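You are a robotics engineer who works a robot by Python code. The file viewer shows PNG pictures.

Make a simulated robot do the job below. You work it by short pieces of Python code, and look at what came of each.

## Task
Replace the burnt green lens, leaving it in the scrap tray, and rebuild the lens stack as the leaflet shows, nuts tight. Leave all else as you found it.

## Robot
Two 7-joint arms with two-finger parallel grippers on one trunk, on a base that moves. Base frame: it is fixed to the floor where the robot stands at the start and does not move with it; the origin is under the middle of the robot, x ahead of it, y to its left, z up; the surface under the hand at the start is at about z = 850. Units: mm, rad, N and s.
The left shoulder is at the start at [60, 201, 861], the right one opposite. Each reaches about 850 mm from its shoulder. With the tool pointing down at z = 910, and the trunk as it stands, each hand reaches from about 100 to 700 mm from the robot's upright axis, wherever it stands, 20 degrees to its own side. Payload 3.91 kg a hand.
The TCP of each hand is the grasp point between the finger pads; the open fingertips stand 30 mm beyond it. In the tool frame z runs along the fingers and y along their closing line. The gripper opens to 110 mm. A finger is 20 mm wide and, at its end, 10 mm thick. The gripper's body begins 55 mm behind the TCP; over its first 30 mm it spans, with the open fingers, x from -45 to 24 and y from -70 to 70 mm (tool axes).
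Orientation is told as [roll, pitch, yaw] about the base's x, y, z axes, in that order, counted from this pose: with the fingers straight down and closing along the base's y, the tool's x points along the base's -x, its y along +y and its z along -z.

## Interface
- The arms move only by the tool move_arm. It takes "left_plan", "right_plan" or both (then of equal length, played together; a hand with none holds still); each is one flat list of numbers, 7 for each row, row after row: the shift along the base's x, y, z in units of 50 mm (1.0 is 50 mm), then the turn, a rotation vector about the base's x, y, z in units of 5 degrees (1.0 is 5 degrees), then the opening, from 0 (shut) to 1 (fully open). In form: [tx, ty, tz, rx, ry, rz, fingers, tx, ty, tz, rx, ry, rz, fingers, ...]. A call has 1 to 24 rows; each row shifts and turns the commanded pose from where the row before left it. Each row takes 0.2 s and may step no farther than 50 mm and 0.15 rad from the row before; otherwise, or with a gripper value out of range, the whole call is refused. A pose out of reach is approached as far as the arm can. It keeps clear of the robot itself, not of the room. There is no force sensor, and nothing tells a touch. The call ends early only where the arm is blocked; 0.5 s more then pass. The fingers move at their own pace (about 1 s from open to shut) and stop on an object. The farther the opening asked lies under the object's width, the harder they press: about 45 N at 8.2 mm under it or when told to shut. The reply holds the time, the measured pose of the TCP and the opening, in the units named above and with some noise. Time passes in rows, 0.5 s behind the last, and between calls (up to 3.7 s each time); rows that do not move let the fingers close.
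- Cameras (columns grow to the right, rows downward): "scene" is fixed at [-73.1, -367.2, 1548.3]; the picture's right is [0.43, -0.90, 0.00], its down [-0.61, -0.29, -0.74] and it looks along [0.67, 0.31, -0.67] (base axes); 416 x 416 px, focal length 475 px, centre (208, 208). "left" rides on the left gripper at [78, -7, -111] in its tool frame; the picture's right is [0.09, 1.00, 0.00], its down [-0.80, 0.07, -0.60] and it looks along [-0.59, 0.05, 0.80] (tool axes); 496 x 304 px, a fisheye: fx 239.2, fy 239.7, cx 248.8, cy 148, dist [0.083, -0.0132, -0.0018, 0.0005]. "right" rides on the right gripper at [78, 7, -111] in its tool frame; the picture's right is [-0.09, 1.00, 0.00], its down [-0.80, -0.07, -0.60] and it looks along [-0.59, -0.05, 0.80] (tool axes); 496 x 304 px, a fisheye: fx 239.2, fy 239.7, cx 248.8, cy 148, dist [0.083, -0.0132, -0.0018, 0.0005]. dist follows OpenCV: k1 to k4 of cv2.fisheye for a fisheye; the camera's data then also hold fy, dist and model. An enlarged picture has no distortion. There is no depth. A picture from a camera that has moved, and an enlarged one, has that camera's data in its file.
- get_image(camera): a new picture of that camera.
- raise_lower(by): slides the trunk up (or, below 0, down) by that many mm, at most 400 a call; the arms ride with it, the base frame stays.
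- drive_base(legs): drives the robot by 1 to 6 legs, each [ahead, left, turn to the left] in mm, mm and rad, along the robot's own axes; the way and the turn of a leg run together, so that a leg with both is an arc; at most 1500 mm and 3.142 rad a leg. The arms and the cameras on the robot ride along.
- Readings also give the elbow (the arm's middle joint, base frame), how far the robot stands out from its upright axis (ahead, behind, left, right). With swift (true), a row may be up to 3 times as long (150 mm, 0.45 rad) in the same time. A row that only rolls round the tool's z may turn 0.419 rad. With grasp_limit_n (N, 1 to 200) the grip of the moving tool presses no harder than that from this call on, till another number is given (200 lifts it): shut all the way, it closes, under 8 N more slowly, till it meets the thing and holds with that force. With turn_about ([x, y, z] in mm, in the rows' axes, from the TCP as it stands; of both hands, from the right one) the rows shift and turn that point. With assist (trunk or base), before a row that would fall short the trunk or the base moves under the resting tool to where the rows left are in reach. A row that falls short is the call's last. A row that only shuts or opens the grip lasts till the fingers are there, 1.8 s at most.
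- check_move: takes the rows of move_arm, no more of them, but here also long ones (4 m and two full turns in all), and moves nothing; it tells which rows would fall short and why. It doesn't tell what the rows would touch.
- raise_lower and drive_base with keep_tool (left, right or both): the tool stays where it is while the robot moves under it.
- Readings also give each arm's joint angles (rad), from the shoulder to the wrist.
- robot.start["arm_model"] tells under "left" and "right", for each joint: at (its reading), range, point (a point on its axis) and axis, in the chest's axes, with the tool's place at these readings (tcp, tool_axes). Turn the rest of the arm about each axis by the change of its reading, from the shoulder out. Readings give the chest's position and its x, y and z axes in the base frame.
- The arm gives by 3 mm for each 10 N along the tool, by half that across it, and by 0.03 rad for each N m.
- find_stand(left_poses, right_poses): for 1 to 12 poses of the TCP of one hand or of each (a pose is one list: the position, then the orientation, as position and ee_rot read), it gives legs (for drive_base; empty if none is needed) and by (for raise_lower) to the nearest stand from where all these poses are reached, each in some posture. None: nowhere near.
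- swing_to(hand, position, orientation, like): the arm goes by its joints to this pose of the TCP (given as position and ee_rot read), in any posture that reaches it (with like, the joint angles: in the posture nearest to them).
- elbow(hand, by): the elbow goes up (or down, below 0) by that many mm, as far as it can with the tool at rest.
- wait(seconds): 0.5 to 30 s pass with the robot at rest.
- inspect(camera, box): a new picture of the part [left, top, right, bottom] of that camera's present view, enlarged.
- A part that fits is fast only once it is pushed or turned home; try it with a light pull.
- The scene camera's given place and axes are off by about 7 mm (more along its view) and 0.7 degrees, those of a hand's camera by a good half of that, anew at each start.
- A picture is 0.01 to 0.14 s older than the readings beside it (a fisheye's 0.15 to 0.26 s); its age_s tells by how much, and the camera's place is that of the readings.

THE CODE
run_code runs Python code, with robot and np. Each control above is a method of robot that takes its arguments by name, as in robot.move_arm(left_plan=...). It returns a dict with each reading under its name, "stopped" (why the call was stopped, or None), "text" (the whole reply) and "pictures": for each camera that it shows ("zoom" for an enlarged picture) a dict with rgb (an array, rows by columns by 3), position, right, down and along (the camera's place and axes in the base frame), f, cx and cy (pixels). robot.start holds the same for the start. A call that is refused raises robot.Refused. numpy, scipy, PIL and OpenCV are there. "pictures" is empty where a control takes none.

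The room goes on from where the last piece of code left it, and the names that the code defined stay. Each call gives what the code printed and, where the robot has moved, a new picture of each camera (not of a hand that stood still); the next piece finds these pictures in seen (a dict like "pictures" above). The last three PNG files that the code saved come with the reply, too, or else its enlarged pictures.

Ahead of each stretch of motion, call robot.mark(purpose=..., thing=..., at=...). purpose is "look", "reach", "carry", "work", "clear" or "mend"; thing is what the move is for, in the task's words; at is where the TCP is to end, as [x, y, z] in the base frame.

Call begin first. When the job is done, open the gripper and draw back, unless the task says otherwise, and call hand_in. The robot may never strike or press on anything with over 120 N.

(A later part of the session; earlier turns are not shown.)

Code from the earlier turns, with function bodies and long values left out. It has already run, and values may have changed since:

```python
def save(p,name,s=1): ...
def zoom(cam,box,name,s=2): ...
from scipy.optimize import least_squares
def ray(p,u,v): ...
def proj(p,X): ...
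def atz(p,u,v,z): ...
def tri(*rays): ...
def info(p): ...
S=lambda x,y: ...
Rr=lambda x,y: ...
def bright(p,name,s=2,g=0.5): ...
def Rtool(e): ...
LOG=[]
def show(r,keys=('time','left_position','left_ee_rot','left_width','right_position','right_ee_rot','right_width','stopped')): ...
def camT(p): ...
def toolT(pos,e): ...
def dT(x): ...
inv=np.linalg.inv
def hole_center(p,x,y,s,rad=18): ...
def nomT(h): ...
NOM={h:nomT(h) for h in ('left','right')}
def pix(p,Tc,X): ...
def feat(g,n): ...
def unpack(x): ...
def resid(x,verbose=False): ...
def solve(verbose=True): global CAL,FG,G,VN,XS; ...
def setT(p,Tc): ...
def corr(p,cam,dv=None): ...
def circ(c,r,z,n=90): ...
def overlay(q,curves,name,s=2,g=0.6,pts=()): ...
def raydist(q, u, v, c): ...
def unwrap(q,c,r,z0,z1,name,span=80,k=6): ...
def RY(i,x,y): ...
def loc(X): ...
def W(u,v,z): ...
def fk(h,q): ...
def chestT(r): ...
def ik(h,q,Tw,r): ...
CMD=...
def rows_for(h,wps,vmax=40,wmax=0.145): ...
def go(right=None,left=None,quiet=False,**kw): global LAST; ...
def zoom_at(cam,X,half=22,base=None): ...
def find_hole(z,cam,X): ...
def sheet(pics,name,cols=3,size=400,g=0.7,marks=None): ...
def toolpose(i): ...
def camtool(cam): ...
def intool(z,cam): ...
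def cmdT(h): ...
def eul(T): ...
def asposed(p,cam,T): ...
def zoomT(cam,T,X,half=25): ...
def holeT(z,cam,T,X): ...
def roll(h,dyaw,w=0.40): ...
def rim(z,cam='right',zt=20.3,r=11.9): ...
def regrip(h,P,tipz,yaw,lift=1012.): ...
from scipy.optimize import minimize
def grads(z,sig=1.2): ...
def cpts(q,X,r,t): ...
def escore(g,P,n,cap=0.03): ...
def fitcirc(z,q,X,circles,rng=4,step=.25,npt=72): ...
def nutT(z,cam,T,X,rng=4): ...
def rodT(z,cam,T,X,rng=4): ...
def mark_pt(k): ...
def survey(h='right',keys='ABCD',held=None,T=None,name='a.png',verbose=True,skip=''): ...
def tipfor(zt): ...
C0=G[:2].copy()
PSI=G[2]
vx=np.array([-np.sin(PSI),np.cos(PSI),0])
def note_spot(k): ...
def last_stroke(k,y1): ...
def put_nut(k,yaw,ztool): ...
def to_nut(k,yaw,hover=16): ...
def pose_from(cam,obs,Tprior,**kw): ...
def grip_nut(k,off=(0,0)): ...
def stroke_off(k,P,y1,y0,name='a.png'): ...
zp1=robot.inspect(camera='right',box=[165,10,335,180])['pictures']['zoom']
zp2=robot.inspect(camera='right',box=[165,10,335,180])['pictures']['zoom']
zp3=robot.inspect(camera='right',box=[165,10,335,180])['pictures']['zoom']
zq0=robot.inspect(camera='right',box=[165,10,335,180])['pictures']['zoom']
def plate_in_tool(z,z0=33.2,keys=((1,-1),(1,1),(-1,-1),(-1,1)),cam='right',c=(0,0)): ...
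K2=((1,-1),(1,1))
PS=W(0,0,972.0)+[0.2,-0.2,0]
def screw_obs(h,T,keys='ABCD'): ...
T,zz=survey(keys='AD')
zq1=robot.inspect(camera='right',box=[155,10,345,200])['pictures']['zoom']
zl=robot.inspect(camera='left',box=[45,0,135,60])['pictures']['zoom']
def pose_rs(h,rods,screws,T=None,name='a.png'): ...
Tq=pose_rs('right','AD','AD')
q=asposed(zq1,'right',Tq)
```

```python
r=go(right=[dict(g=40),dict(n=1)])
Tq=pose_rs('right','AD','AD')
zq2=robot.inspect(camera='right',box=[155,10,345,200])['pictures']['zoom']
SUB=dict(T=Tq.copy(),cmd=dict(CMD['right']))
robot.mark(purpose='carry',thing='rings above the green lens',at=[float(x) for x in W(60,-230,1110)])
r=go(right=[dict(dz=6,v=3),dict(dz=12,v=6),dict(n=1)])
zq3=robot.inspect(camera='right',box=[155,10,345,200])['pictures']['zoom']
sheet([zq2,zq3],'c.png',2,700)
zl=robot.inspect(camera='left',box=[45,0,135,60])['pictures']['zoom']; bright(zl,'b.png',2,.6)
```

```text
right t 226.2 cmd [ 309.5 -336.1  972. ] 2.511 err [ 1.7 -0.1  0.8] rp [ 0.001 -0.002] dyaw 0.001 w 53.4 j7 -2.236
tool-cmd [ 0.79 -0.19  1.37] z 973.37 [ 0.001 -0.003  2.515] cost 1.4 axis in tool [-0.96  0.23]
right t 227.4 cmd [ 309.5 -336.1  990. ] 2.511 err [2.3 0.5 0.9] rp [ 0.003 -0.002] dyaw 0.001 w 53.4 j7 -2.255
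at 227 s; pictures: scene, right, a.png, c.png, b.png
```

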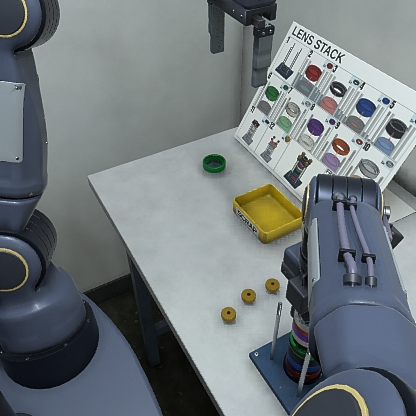

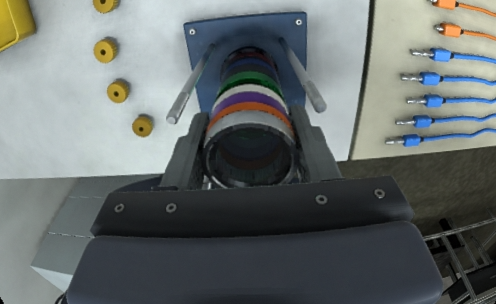

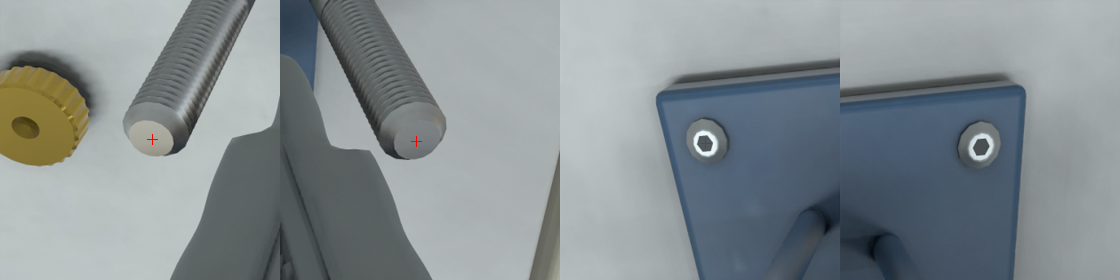

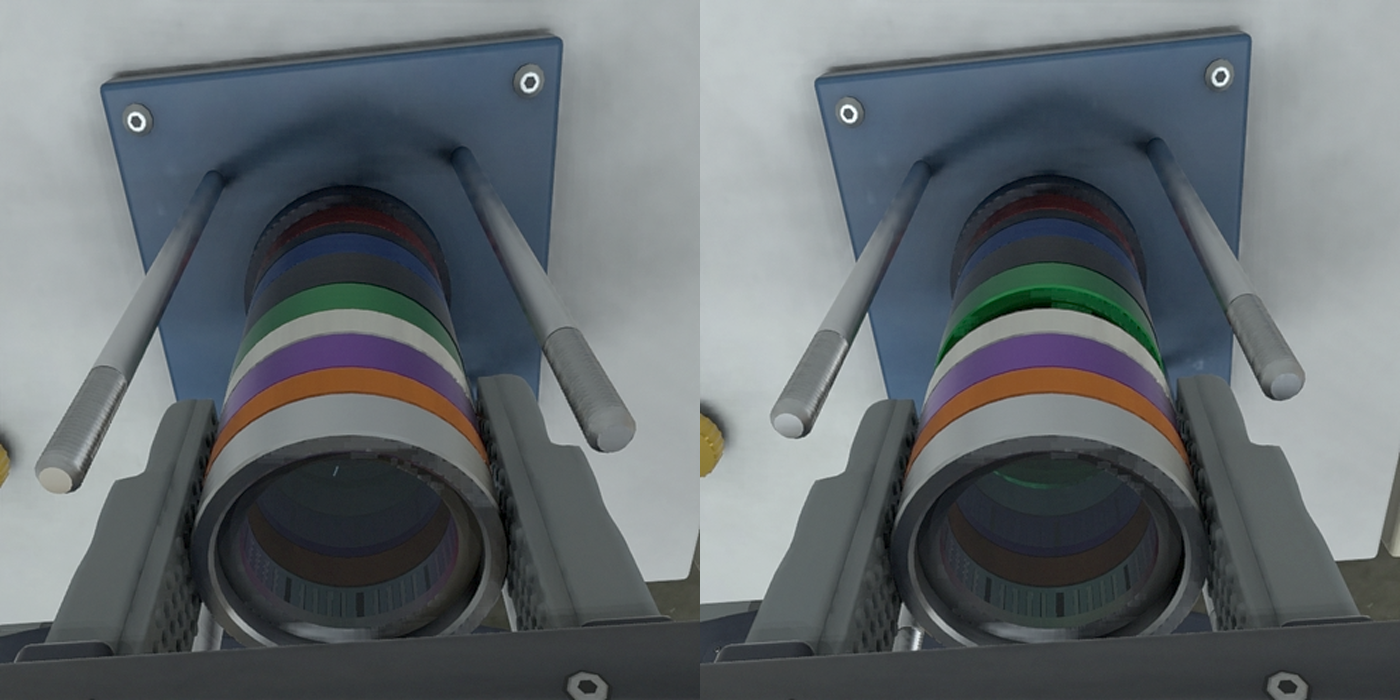

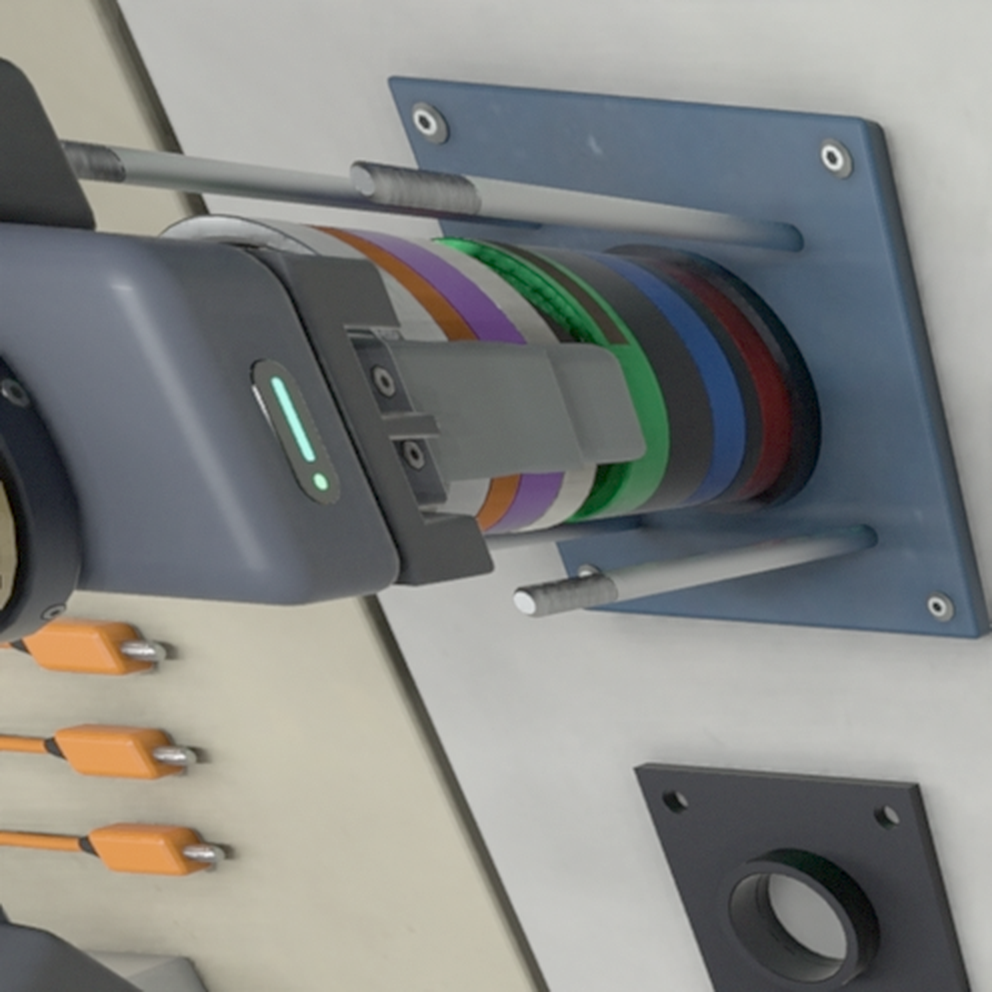

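```python
print(loc(CMD['left']['p']))
lp=loc(CMD['left']['p'])
r=go(right=[dict(p=PS+[0,0,78],v=30),dict(p=W(2,-12,1072)),dict(p=W(36,-200,1078),v=35),dict(p=W(40,-225,1078),v=14)],
     left=[dict(n=3,g=110),dict(p=W(lp[0]*.8,lp[1]*.85,1215),yaw=PSI,g=68,v=30),dict(p=W(6,30,1085),v=35),dict(p=W(0,0,1056),v=25)])
robot.mark(purpose='reach',thing='burnt green lens',at=[float(x) for x in W(0,0,959)])
r=go(left=[dict(p=W(0,0,1026),v=18),dict(p=W(0,0,1020),n=2),dict(n=1)])
TL=pose_rs('left','ABCD','BC')
zg0=robot.inspect(camera='left',box=[165,10,335,180])['pictures']['zoom']; bright(zg0,'c.png',2,.7)
```

```text
[  51.019  297.044 1242.8  ]
right t 231.6 cmd [ 208.8 -541.2 1078. ] 2.511 err [ 2.9 -0.8  2.1] rp [ 0.001 -0.002] dyaw 0.001 w 53.4 j7 -3.009
left t 231.6 cmd [ 309.3 -335.9 1056. ] -0.631 err [ 3.  -2.5  2.7] rp [0.003 0.005] dyaw 0.004 w 67.6 j7 0.986
left t 232.7 cmd [ 309.3 -335.9 1020. ] -0.631 err [1.6 0.1 2.1] rp [0.005 0.005] dyaw 0.004 w 67.6 j7 0.998
tool-cmd [-1.27  1.55  5.15] z 1025.15 [ 0.003  0.005 -0.63 ] cost 4.7 axis in tool [-2.07 -0.58]
at 233 s; pictures: scene, right, left, a.png, c.png
```

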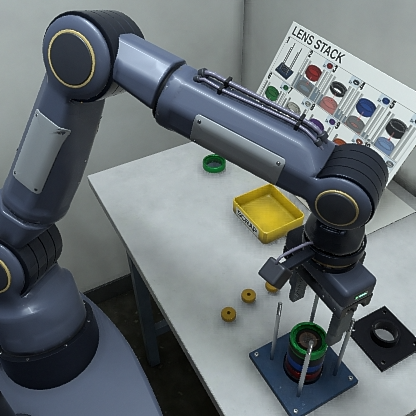

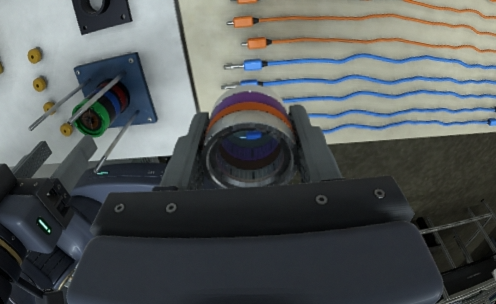

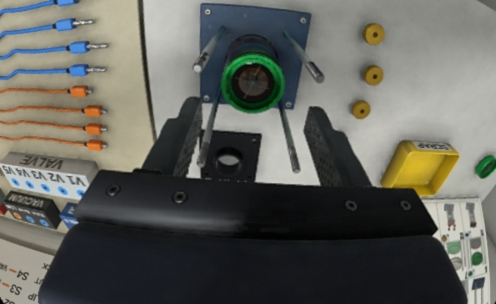

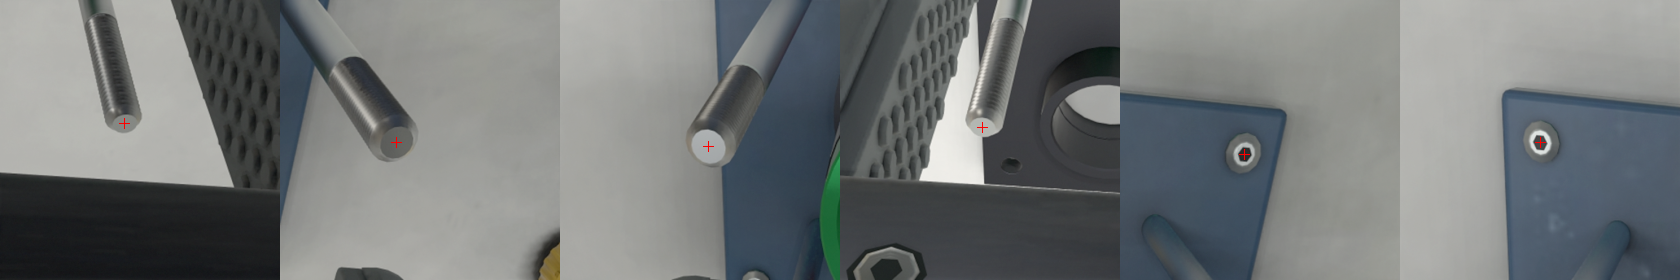

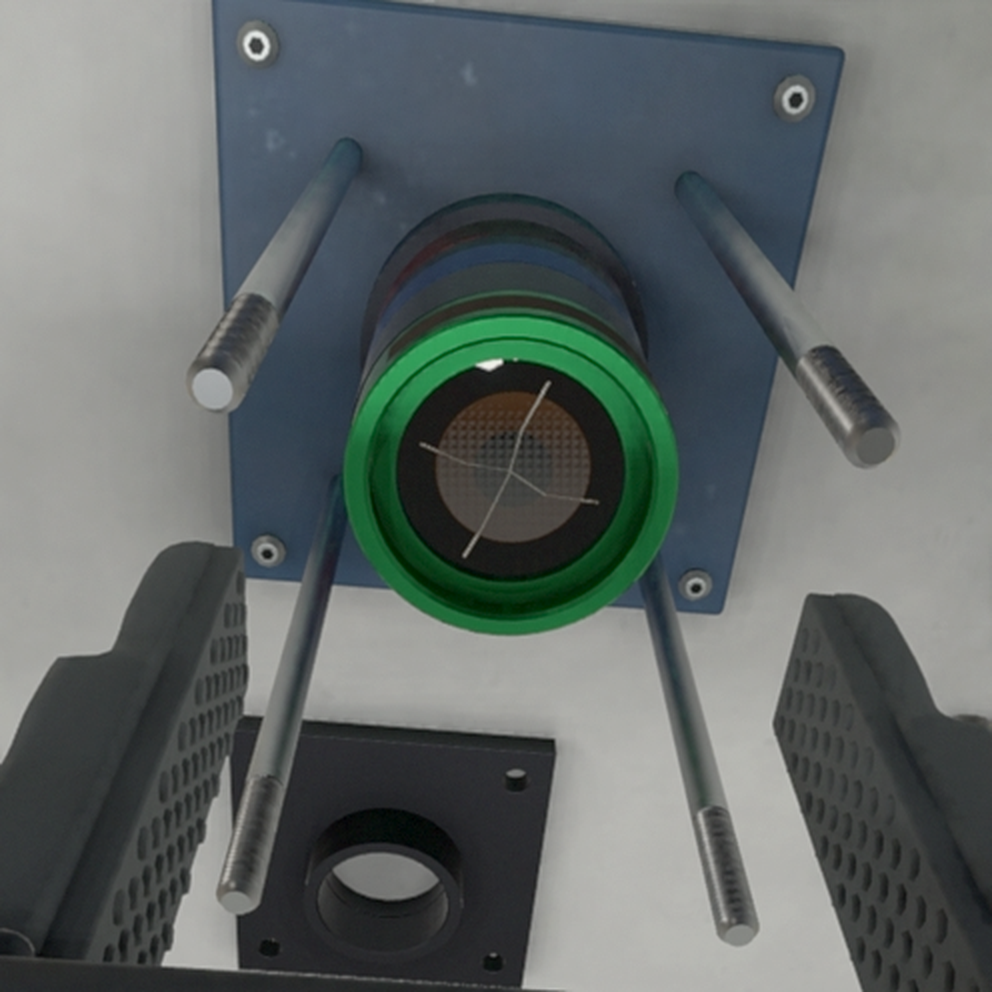

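```python
PG=W(0,0,958.5)+[1.2,-1.3,0]
r=go(left=[dict(p=PG+[0,0,16],v=20),dict(p=PG+[0,0,2],v=8),dict(p=PG),dict(n=2)])
TL=pose_rs('left','BC','BC')
zg1=robot.inspect(camera='left',box=[165,10,335,180])['pictures']['zoom']; bright(zg1,'c.png',2,.7)
zs=robot.inspect(camera='scene',box=[270,300,350,380])['pictures']['zoom']; bright(zs,'b.png',2.2,.7)
```

```text
left t 234.4 cmd [ 310.5 -337.2  958.5] -0.631 err [0.2 0.7 0.7] rp [0.003 0.005] dyaw 0.004 w 67.6 j7 1.018
tool-cmd [-2.7   1.36  2.75] z 961.25 [ 0.003  0.006 -0.631] cost 3.4 axis in tool [-1.39  0.77]
at 234 s; pictures: scene, left, a.png, c.png, b.png
```

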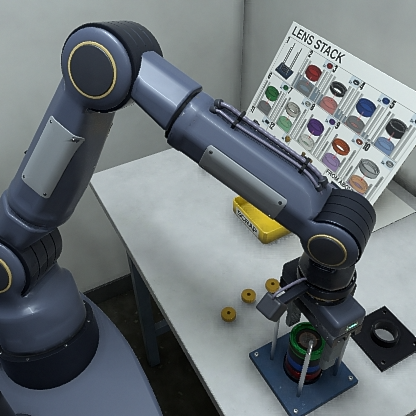

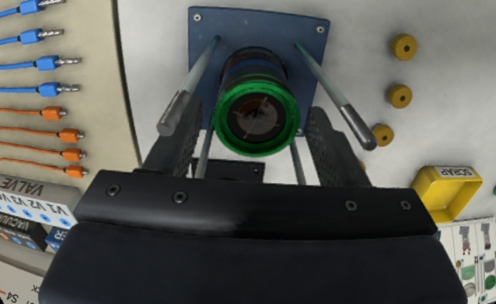

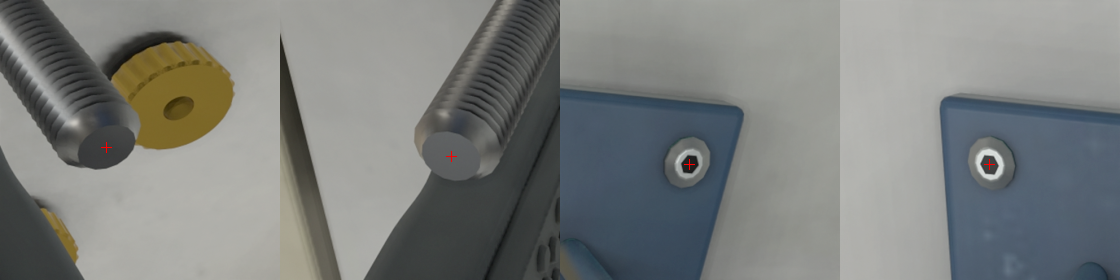

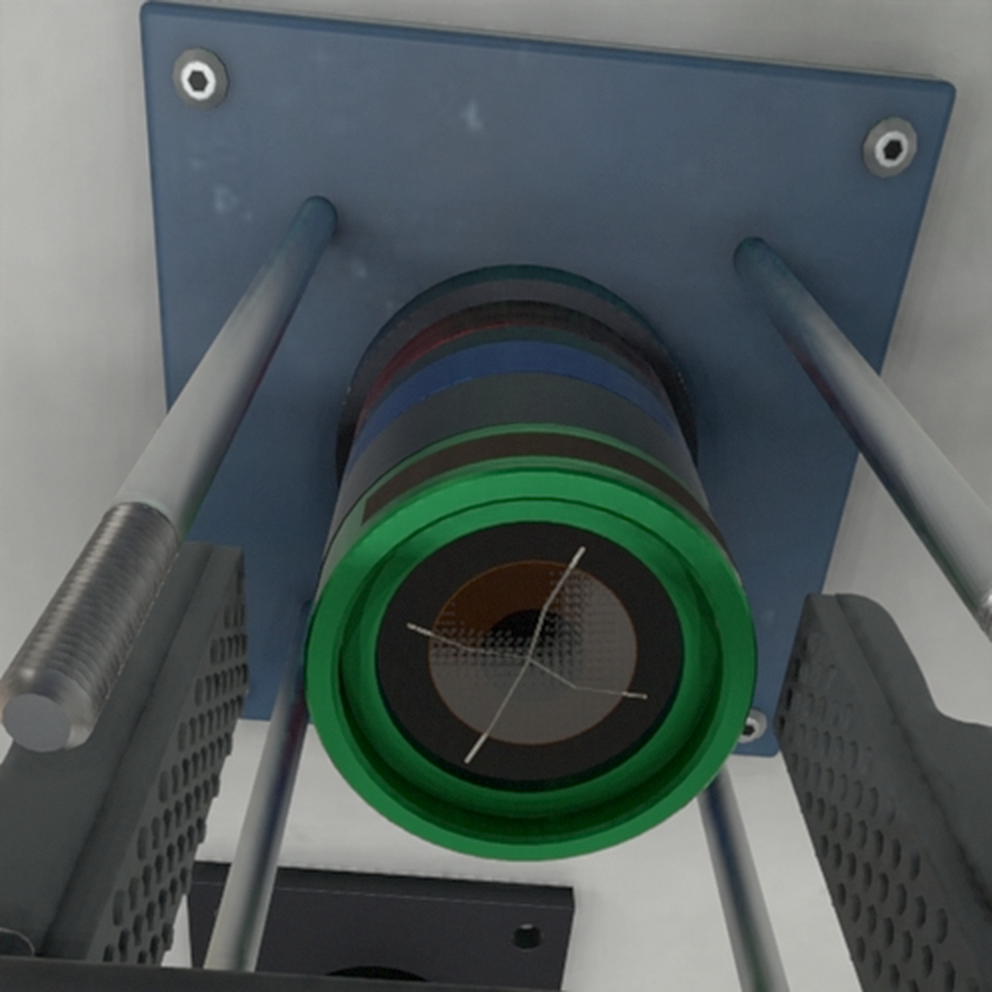

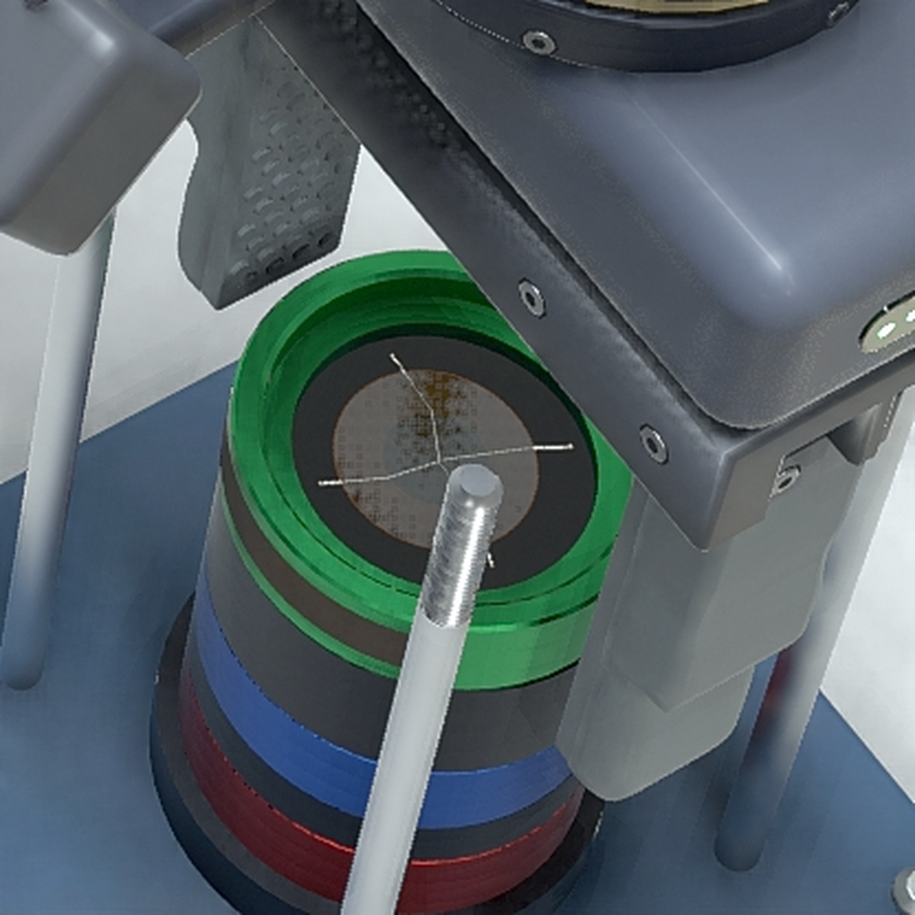

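```python
PG=PG+[1.2,-0.1,0]
r=go(left=[dict(p=PG),dict(g=42),dict(n=1)])
TG=pose_rs('left','BC','BC')
zg2=robot.inspect(camera='left',box=[185,55,315,185])['pictures']['zoom']
GRN=dict(T=TG.copy(),cmd=dict(CMD['left']))
robot.mark(purpose='carry',thing='burnt green lens',at=[float(x) for x in W(142,305,890)])
r=go(left=[dict(dz=6,v=3),dict(dz=14,v=7),dict(n=1)])
zg3=robot.inspect(camera='left',box=[185,55,315,185])['pictures']['zoom']
sheet([zg2,zg3],'c.png',2,700)
zs=robot.inspect(camera='scene',box=[270,300,350,380])['pictures']['zoom']; bright(zs,'b.png',2.2,.7)
```

```text
left t 235.5 cmd [ 311.7 -337.3  958.5] -0.631 err [0.7 0.5 1.4] rp [0.002 0.001] dyaw 0.002 w 53.1 j7 1.016
tool-cmd [-2.3   1.38  2.23] z 960.73 [ 0.002  0.003 -0.63 ] cost 2.2 axis in tool [ 0.01 -0.09]
left t 236.7 cmd [ 311.7 -337.3  978.5] -0.631 err [0.5 1.5 1.2] rp [0.    0.001] dyaw 0.002 w 53.1 j7 1.005
at 237 s; pictures: scene, left, a.png, c.png, b.png
```

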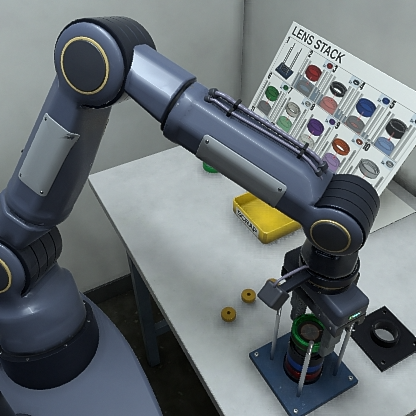

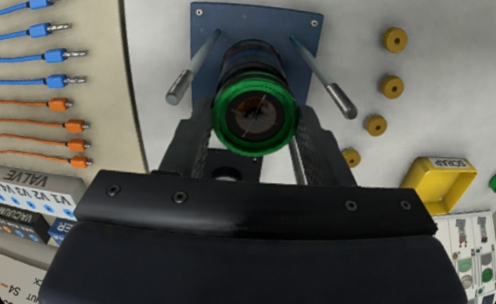

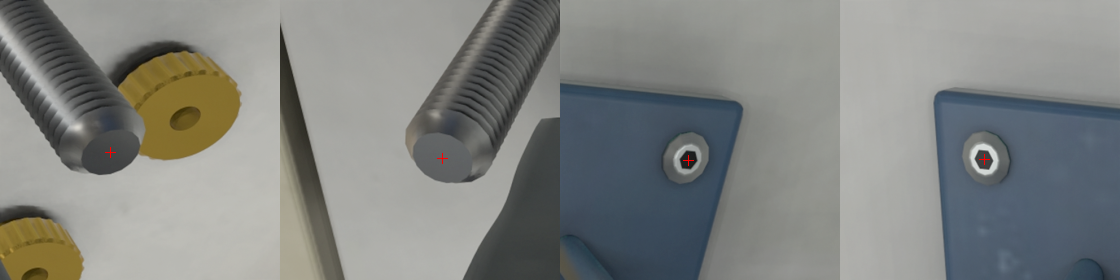

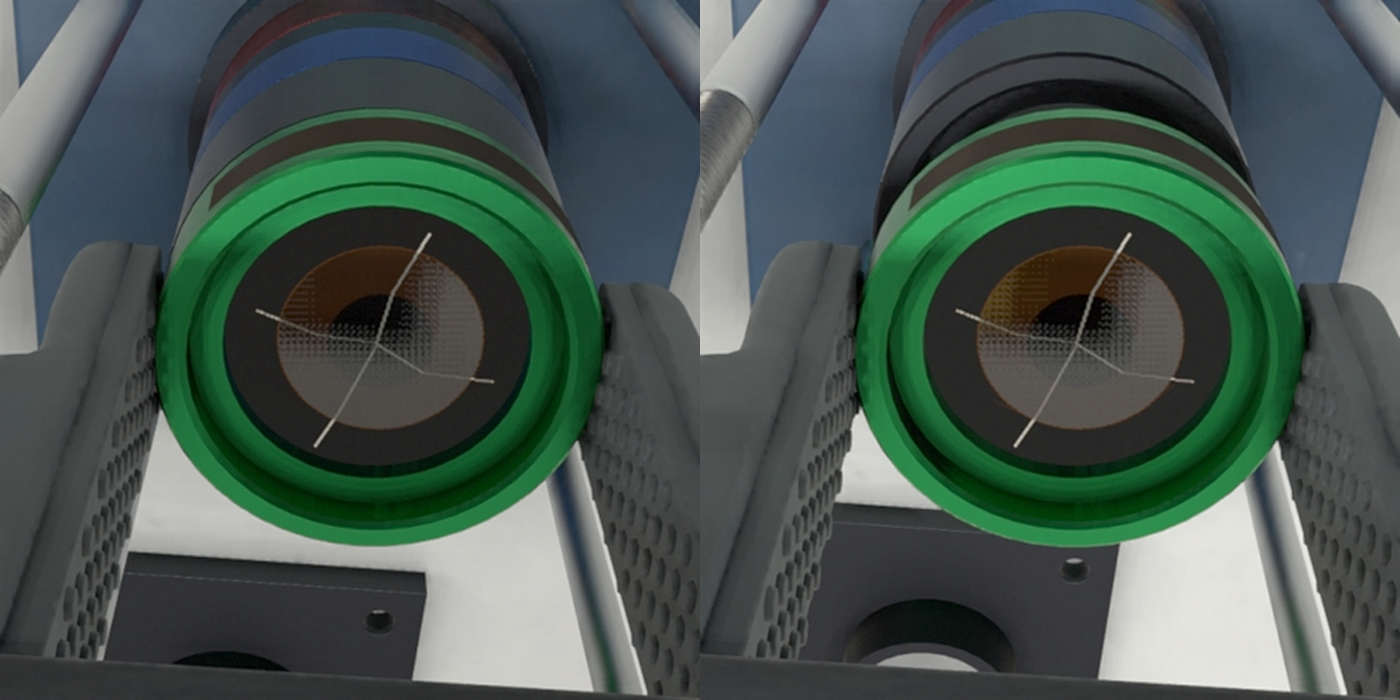

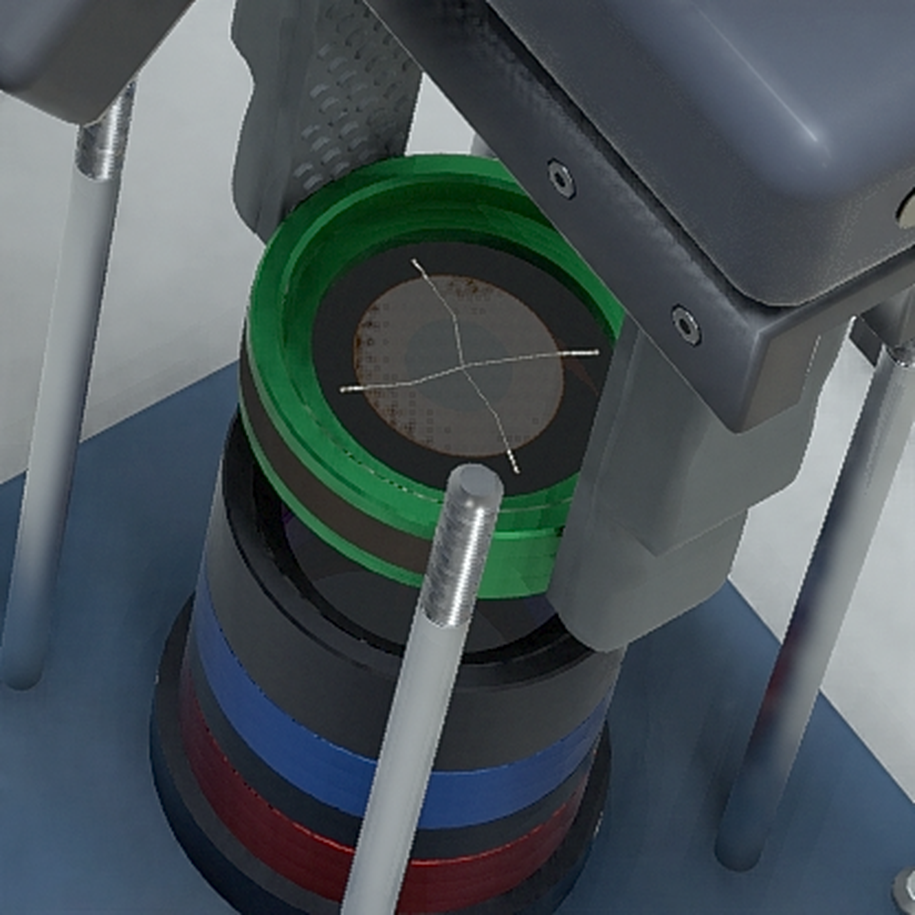

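```python
TR=(143,306)
r=go(left=[dict(p=PG+[0,0,92],v=30),dict(p=W(8,14,1068)),dict(p=W(45,95,1068)),dict(p=W(125,270,1000)),dict(p=W(*TR,955)),dict(p=W(*TR,925),v=20),dict(n=1)])
p=robot.get_image(camera='left')['pictures']['left']
T=cmdT('left'); q=asposed(p,'left',T)
rim_=[W(u,v,880) for u,v in [(95.7,244.6),(91.7,363.6),(190.7,368.6),(194.7,246.6)]]
overlay(q,[],'a.png',2,.8,pts=rim_)
zs=robot.inspect(camera='scene',box=[210,160,330,280])['pictures']['zoom']; bright(zs,'b.png',2.2,.8)
```

```text
left t 240.9 cmd [ 605.3 -173.2  925. ] -0.631 err [ 1.  -0.2  3.2] rp [0.    0.001] dyaw 0.002 w 53.1 j7 0.281
at 241 s; pictures: scene, left, a.png, b.png
```

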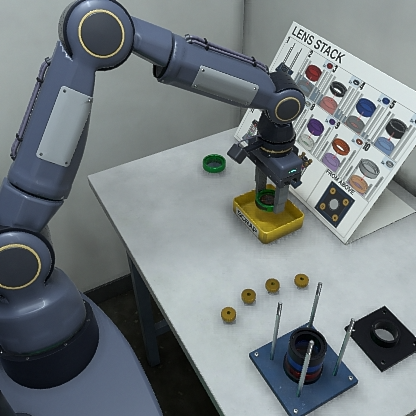

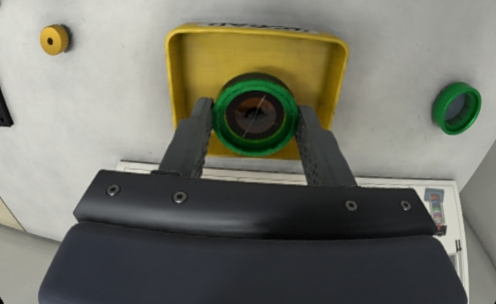

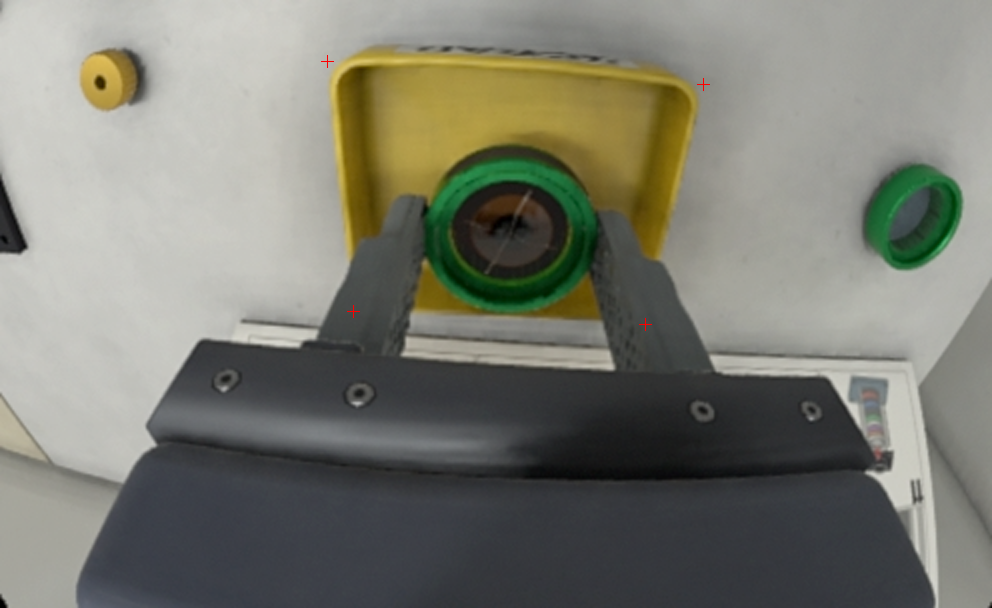

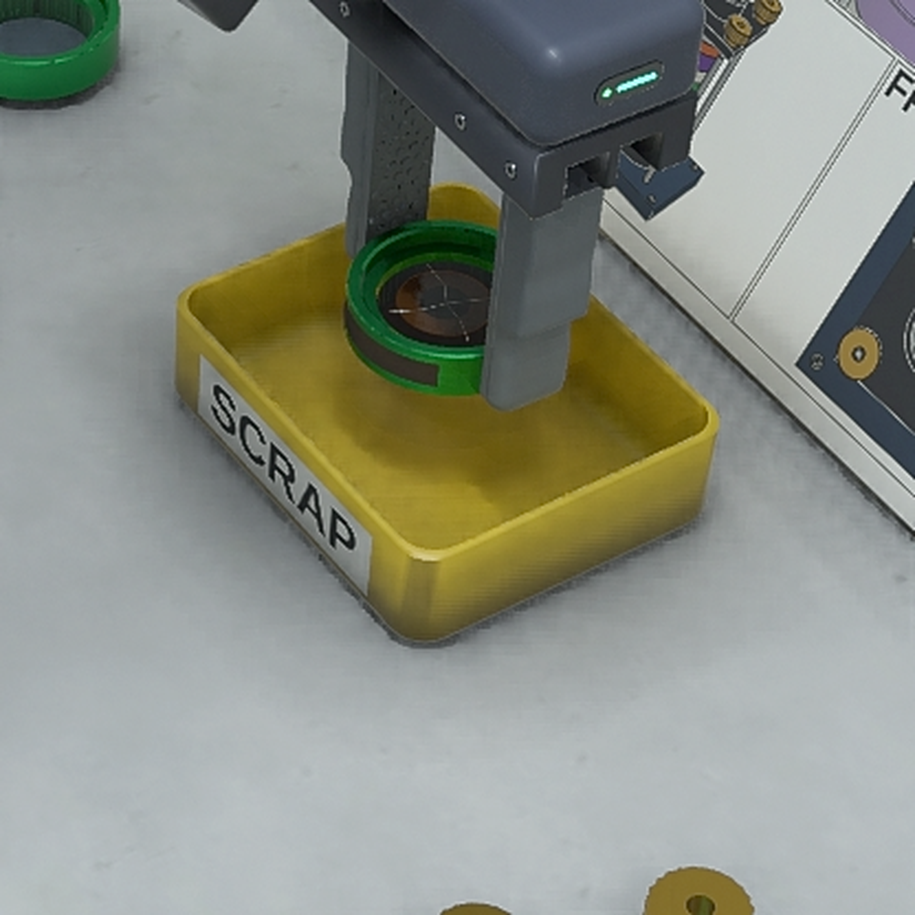

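```python
r=go(left=[dict(p=W(*TR,899),v=13),dict(p=W(*TR,888),v=4),dict(g=66)])
zt=robot.inspect(camera='left',box=[185,55,315,185])['pictures']['zoom']
LN=W(130,509.5,0)+[2.3,-1.4,0]
robot.mark(purpose='reach',thing='new green lens',at=[float(LN[0]),float(LN[1]),887.])
r=go(left=[dict(dz=20,v=20),dict(p=W(143,312,940),g=72),dict(p=W(141,345,952)),dict(p=LN+[0,0,950]-20*vx),dict(p=LN+[0,0,930],v=20),dict(p=LN+[0,0,918],v=6),dict(n=2)])
zn0=robot.inspect(camera='left',box=[185,35,315,165])['pictures']['zoom']
sheet([zt,zn0],'c.png',2,700)
# rim radii of the old lens as it sat in the hand
q=intool(zg3,'left'); g=grads(zg3)
def fit3(z,q,X0,circles):
    g=grads(z,1.0); t=np.linspace(0,2*np.pi,120,endpoint=False)
    def sc(X):
        L=[cpts(q,X+[0,0,c[1]],c[0],t) for c in circles]; return -escore(g,np.vstack([l[0] for l in L]),np.vstack([l[1] for l in L]))
    X0=np.array(X0,float); res=minimize(sc,X0,method='Nelder-Mead',options=dict(initial_simplex=[X0,X0+[.2,0,0],X0+[0,.2,0],X0+[0,0,.4]],xatol=.005,fatol=1e-5)); return res.x,-res.fun
for zz in (19.5,20.5,21.5,24.5,25.5):
    rs=np.arange(16,28,.05); s=np.array([escore(g,*cpts(q,np.array([0,-0.09,zz]),r_,np.linspace(0,6.283,120))) for r_ in rs])
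    print(zz,[(round(float(rs[i]),2),round(float(s[i]),2)) for i in range(1,len(rs)-1) if s[i]>s[i-1] and s[i]>s[i+1] and s[i]>.8])
overlay(q,[circ((0,-.09),27,20.7),circ((0,-.09),23,20.7),circ((0,-.09),19,25)],'a.png')
```

```text
left t 243.0 cmd [ 605.3 -173.2  888. ] -0.631 err [0.5 0.3 2.3] rp [0.002 0.003] dyaw 0.002 w 66.0 j7 0.291
left t 245.7 cmd [717.1  -2.7 918. ] -0.631 err [0.6 1.5 3.8] rp [0.003 0.004] dyaw 0.001 w 72.1 j7 -0.201
19.5 [(16.8, 0.95), (16.95, 0.94), (19.1, 1.12), (20.95, 1.39), (22.15, 1.41), (23.5, 1.85), (24.0, 1.32), (26.7, 2.07), (27.3, 1.43)]
20.5 [(16.05, 1.31), (17.9, 0.88), (19.95, 1.26), (20.75, 1.57), (22.95, 1.7), (24.0, 1.59), (27.05, 2.34)]
21.5 [(16.8, 1.1), (18.45, 0.91), (20.35, 1.65), (21.1, 1.15), (23.3, 1.82), (24.75, 1.13), (27.15, 1.89), (27.7, 2.17)]
24.5 [(17.0, 0.84), (18.85, 2.17), (21.7, 1.42), (22.4, 1.73), (23.7, 0.94), (25.8, 1.48), (26.9, 1.77)]
25.5 [(17.7, 0.89), (18.95, 2.21), (21.35, 1.35), (21.9, 1.46), (22.55, 1.31), (23.0, 1.35), (24.7, 1.24), (25.4, 1.3), (26.45, 1.7)]
at 246 s; pictures: scene, left, c.png, a.png
```

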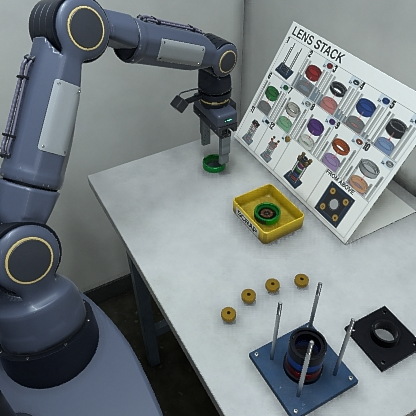

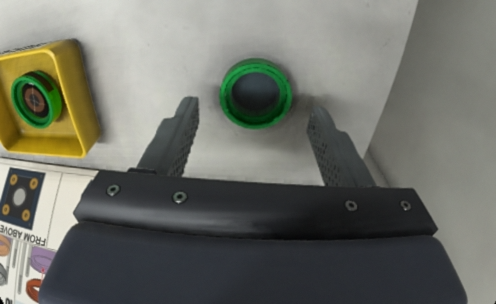

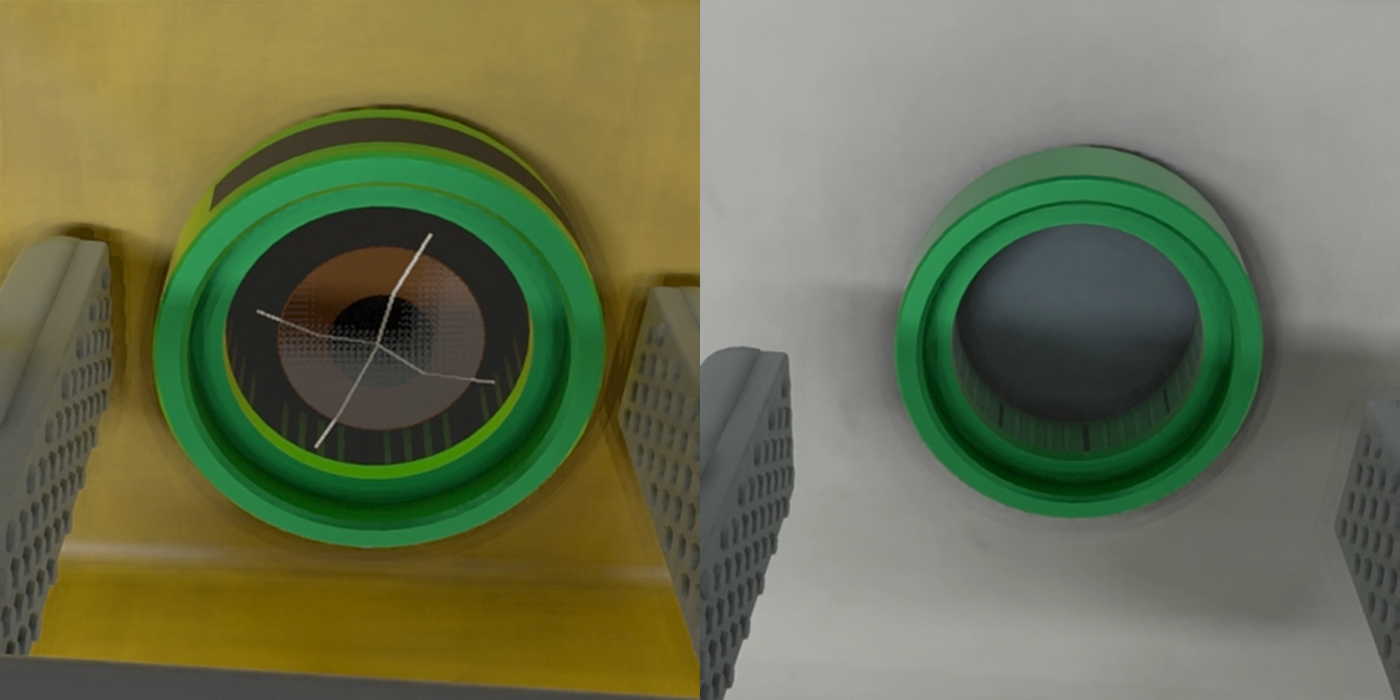

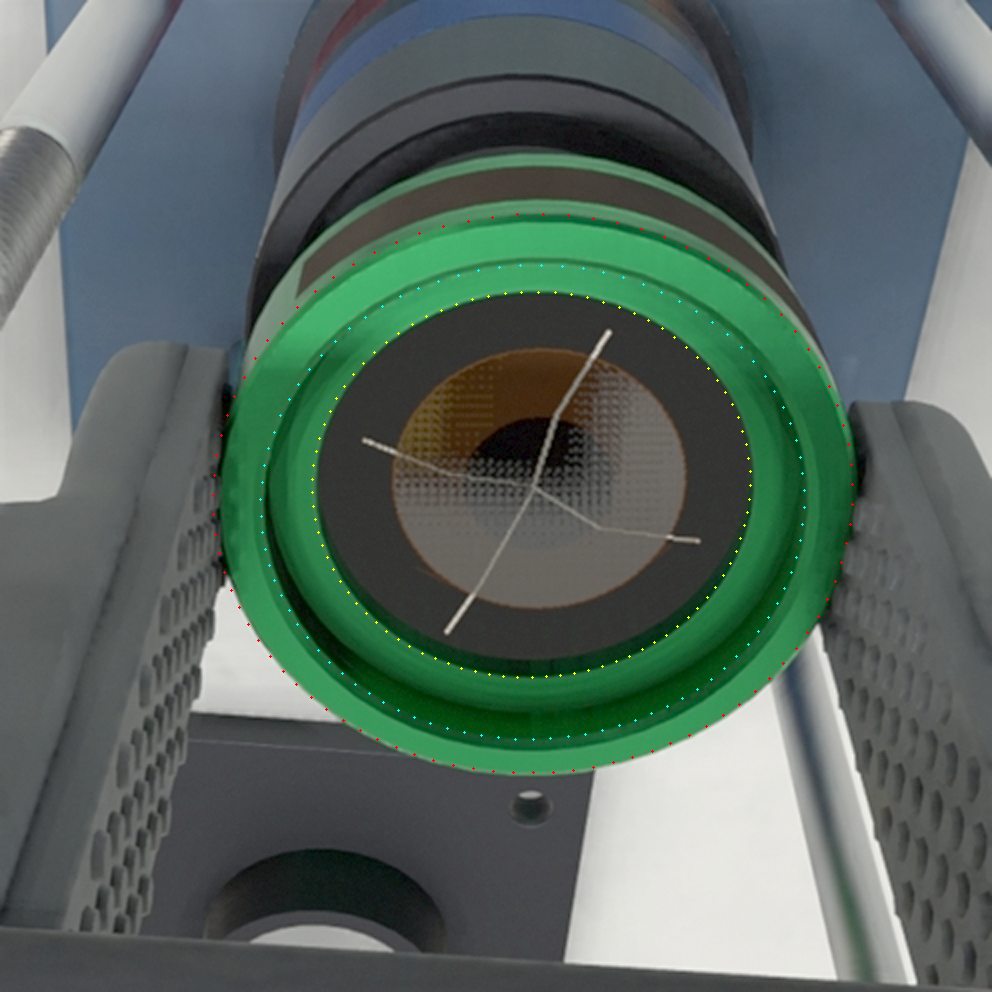

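```python
def lens_in_tool(z,X0,cam='left'):
    q=intool(z,cam); X0=np.array(X0,float)
    uv,s=fitcirc(z,q,X0+[0,0,4.3],[(19,0)],rng=5,step=.25); Xb=atz(q,*uv,X0[2]+4.3)
    o,d=ray(q,*uv); best=None
    for dz in np.arange(-6,6.1,1.5):
        X,s=fit3(z,q,Xb+d*dz/d[2]-[0,0,4.3],LENS)
        if best is None or s>best[1]: best=(X,s)
    return best
q=intool(zg3,'left'); Xb,s=fit3(zg3,q,[0,-.09,25],[(19,0)]); print('bore',Xb,s)
g=grads(zg3,1.0)
M=np.array([[escore(g,*cpts(q,Xb-[0,0,dz],r_,np.linspace(0,6.283,120))) for r_ in np.arange(21,28,.1)] for dz in np.arange(-1,6,.25)])
from scipy.ndimage import maximum_filter
for i,j in zip(*np.where((M==maximum_filter(M,5))&(M>1.6))): print('r',round(21+.1*j,1),'above bore',-1+.25*i,round(M[i,j],2))
```

```text
bore [-0.004  0.178 25.1  ] 2.8755006635052536
r 26.5 above bore -0.5 1.83
r 26.9 above bore 0.75 1.97
r 22.5 above bore 1.0 1.79
r 26.2 above bore 1.75 1.74
r 25.8 above bore 2.25 1.63
r 27.6 above bore 3.25 2.27
r 23.1 above bore 4.25 2.32
r 27.1 above bore 4.5 2.56
r 23.9 above bore 5.0 2.26
r 26.7 above bore 5.25 2.5
at 246 s; pictures: none, as the robot has not moved
```

```python
LENS=[(19,4.3),(23.1,0.05),(27.05,-0.1)]
XO,s=lens_in_tool(zg3,[0,0,20.7]); print('old in hand',XO,s)
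Xt,s=lens_in_tool(zt,[0,0,20.7]); print('old in tray',Xt,s)
Xn,s=lens_in_tool(zn0,[0,0,53]); print('new',Xn,s)
overlay(intool(zn0,'left'),[circ(Xn,r_,Xn[2]+dz) for r_,dz in LENS],'a.png')
print((cmdT('left')@np.append(Xn,1))[:3], (camT(zn0)@inv(NOM['left'])@np.append(Xn,1))[:3])
```

```text
old in hand [-0.061  0.196 20.933] 2.5904790343430464
old in tray [-0.079  0.322 20.749] 2.4454083722130227
new [-0.979  1.185 56.866] 2.2662200266086034
[718.602  -2.273 861.134] [718.038  -0.887 865.895]
at 246 s; pictures: a.png
```

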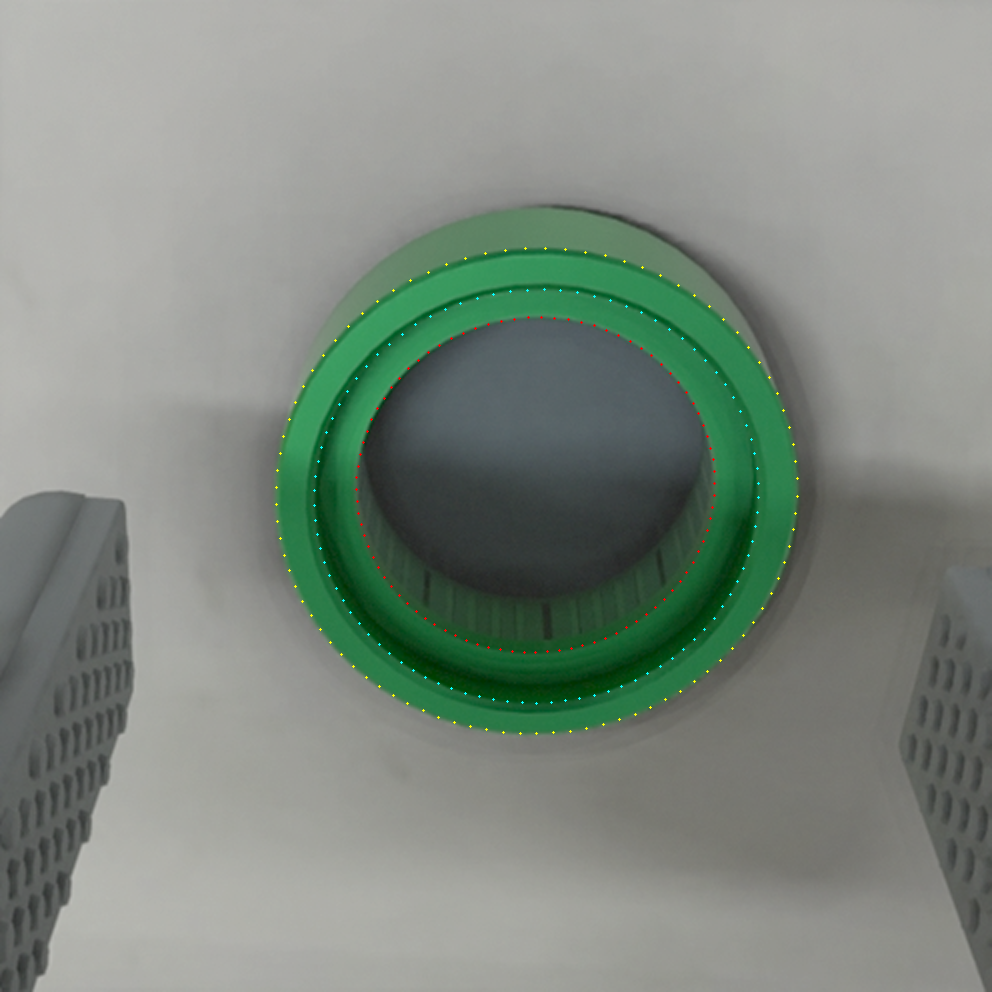

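```python
PN=np.array([718.4,-2.3,885.3])
r=go(left=[dict(p=PN+[0,0,10],v=12),dict(p=PN+[0,0,1.5]),dict(p=PN),dict(g=42),dict(n=1)])
zn1=robot.inspect(camera='left',box=[185,55,315,185])['pictures']['zoom']
XN,s=lens_in_tool(zn1,[0,0,20.9]); print('new in hand',XN,s,'old',XO)
overlay(intool(zn1,'left'),[circ(XN,r_,XN[2]+dz) for r_,dz in LENS],'a.png')
```

```text
left t 248.0 cmd [718.4  -2.3 885.3] -0.631 err [-0.4  1.3  3.6] rp [-0.001  0.005] dyaw 0.003 w 52.7 j7 -0.201
new in hand [-0.131  0.21  23.26 ] 2.157174331974342 old [-0.061  0.196 20.933]
at 248 s; pictures: scene, left, a.png
```

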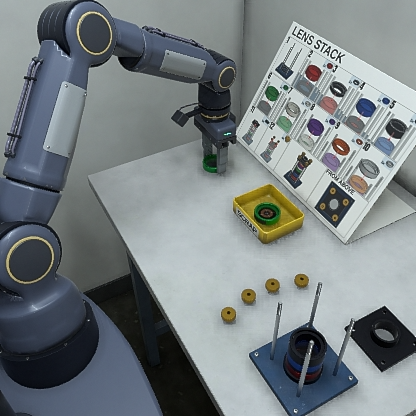

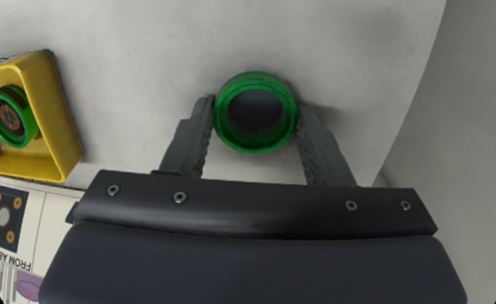

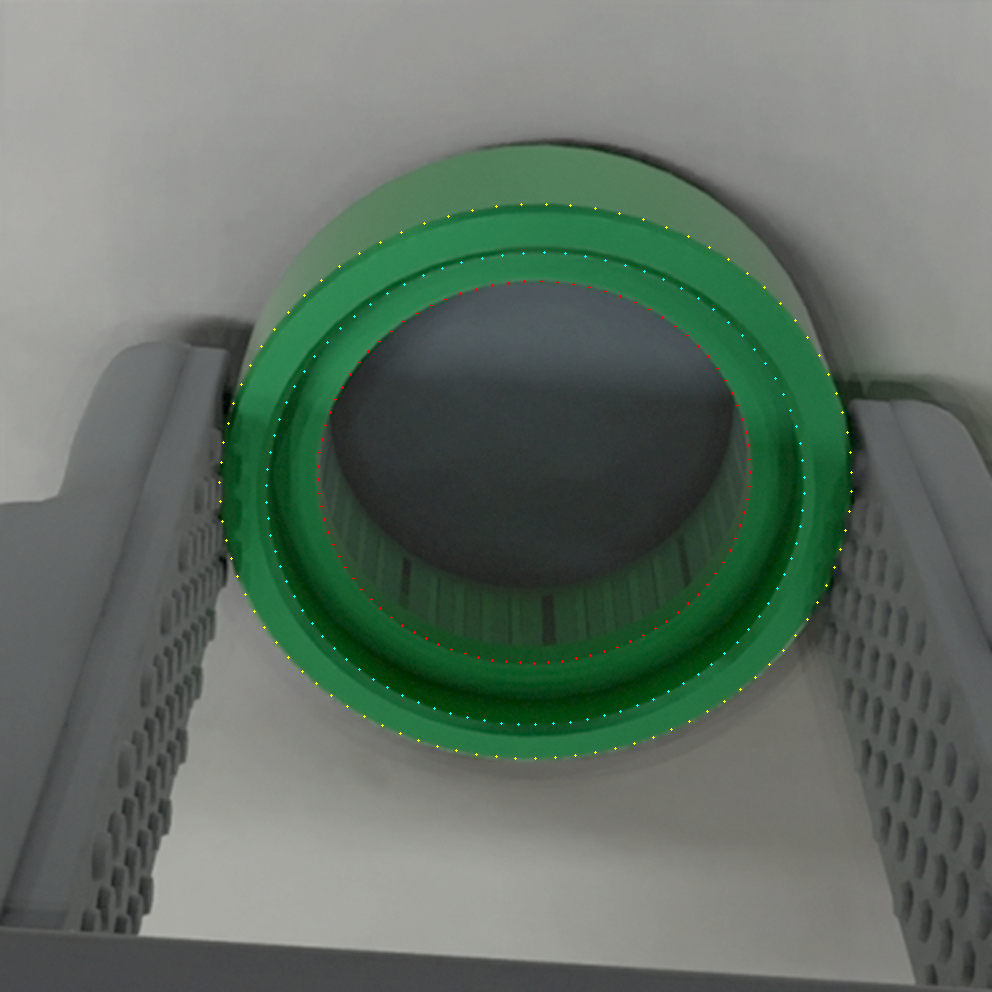

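```python
robot.mark(purpose='carry',thing='new green lens',at=[float(PG[0]),float(PG[1]),961.])
l=loc(PN)
r=go(left=[dict(dz=14,v=14),dict(p=W(l[0]-4,l[1]-8,935)),dict(p=W(105,420,1000)),dict(p=W(30,110,1072),v=45),dict(p=W(6,18,1072)),dict(p=PG+[0,0,100],v=20),dict(p=PG+[0,0,30],v=24),dict(p=PG+[0,0,14],v=8),dict(p=PG+[0,0,12]),dict(n=2)])
TL=pose_rs('left','BC','BC')
zn2=robot.inspect(camera='left',box=[185,55,315,185])['pictures']['zoom']
XN,s=lens_in_tool(zn2,XN); print('new in hand',XN,s,'world',loc((TL@np.append(XN,1))[:3]),'old was',loc((GRN['T']@np.append(XO,1))[:3]))
bright(zn2,'c.png',2,.7)
zs=robot.inspect(camera='scene',box=[270,300,350,380])['pictures']['zoom']; bright(zs,'b.png',2.2,.7)
```

```text
left t 254.7 cmd [ 311.7 -337.3  970.5] -0.631 err [ 0.6 -0.9  1.5] rp [0.001 0.005] dyaw 0.003 w 52.7 j7 1.038
tool-cmd [-3.6  -0.43  2.46] z 972.96 [ 0.001  0.004 -0.63 ] cost 3.1 axis in tool [0.02 2.15]
new in hand [-0.145  0.201 23.243] 2.646824345137364 world [  0.168  -1.955 949.714] old was [  0.088   0.276 939.798]
at 255 s; pictures: scene, left, a.png, c.png, b.png
```

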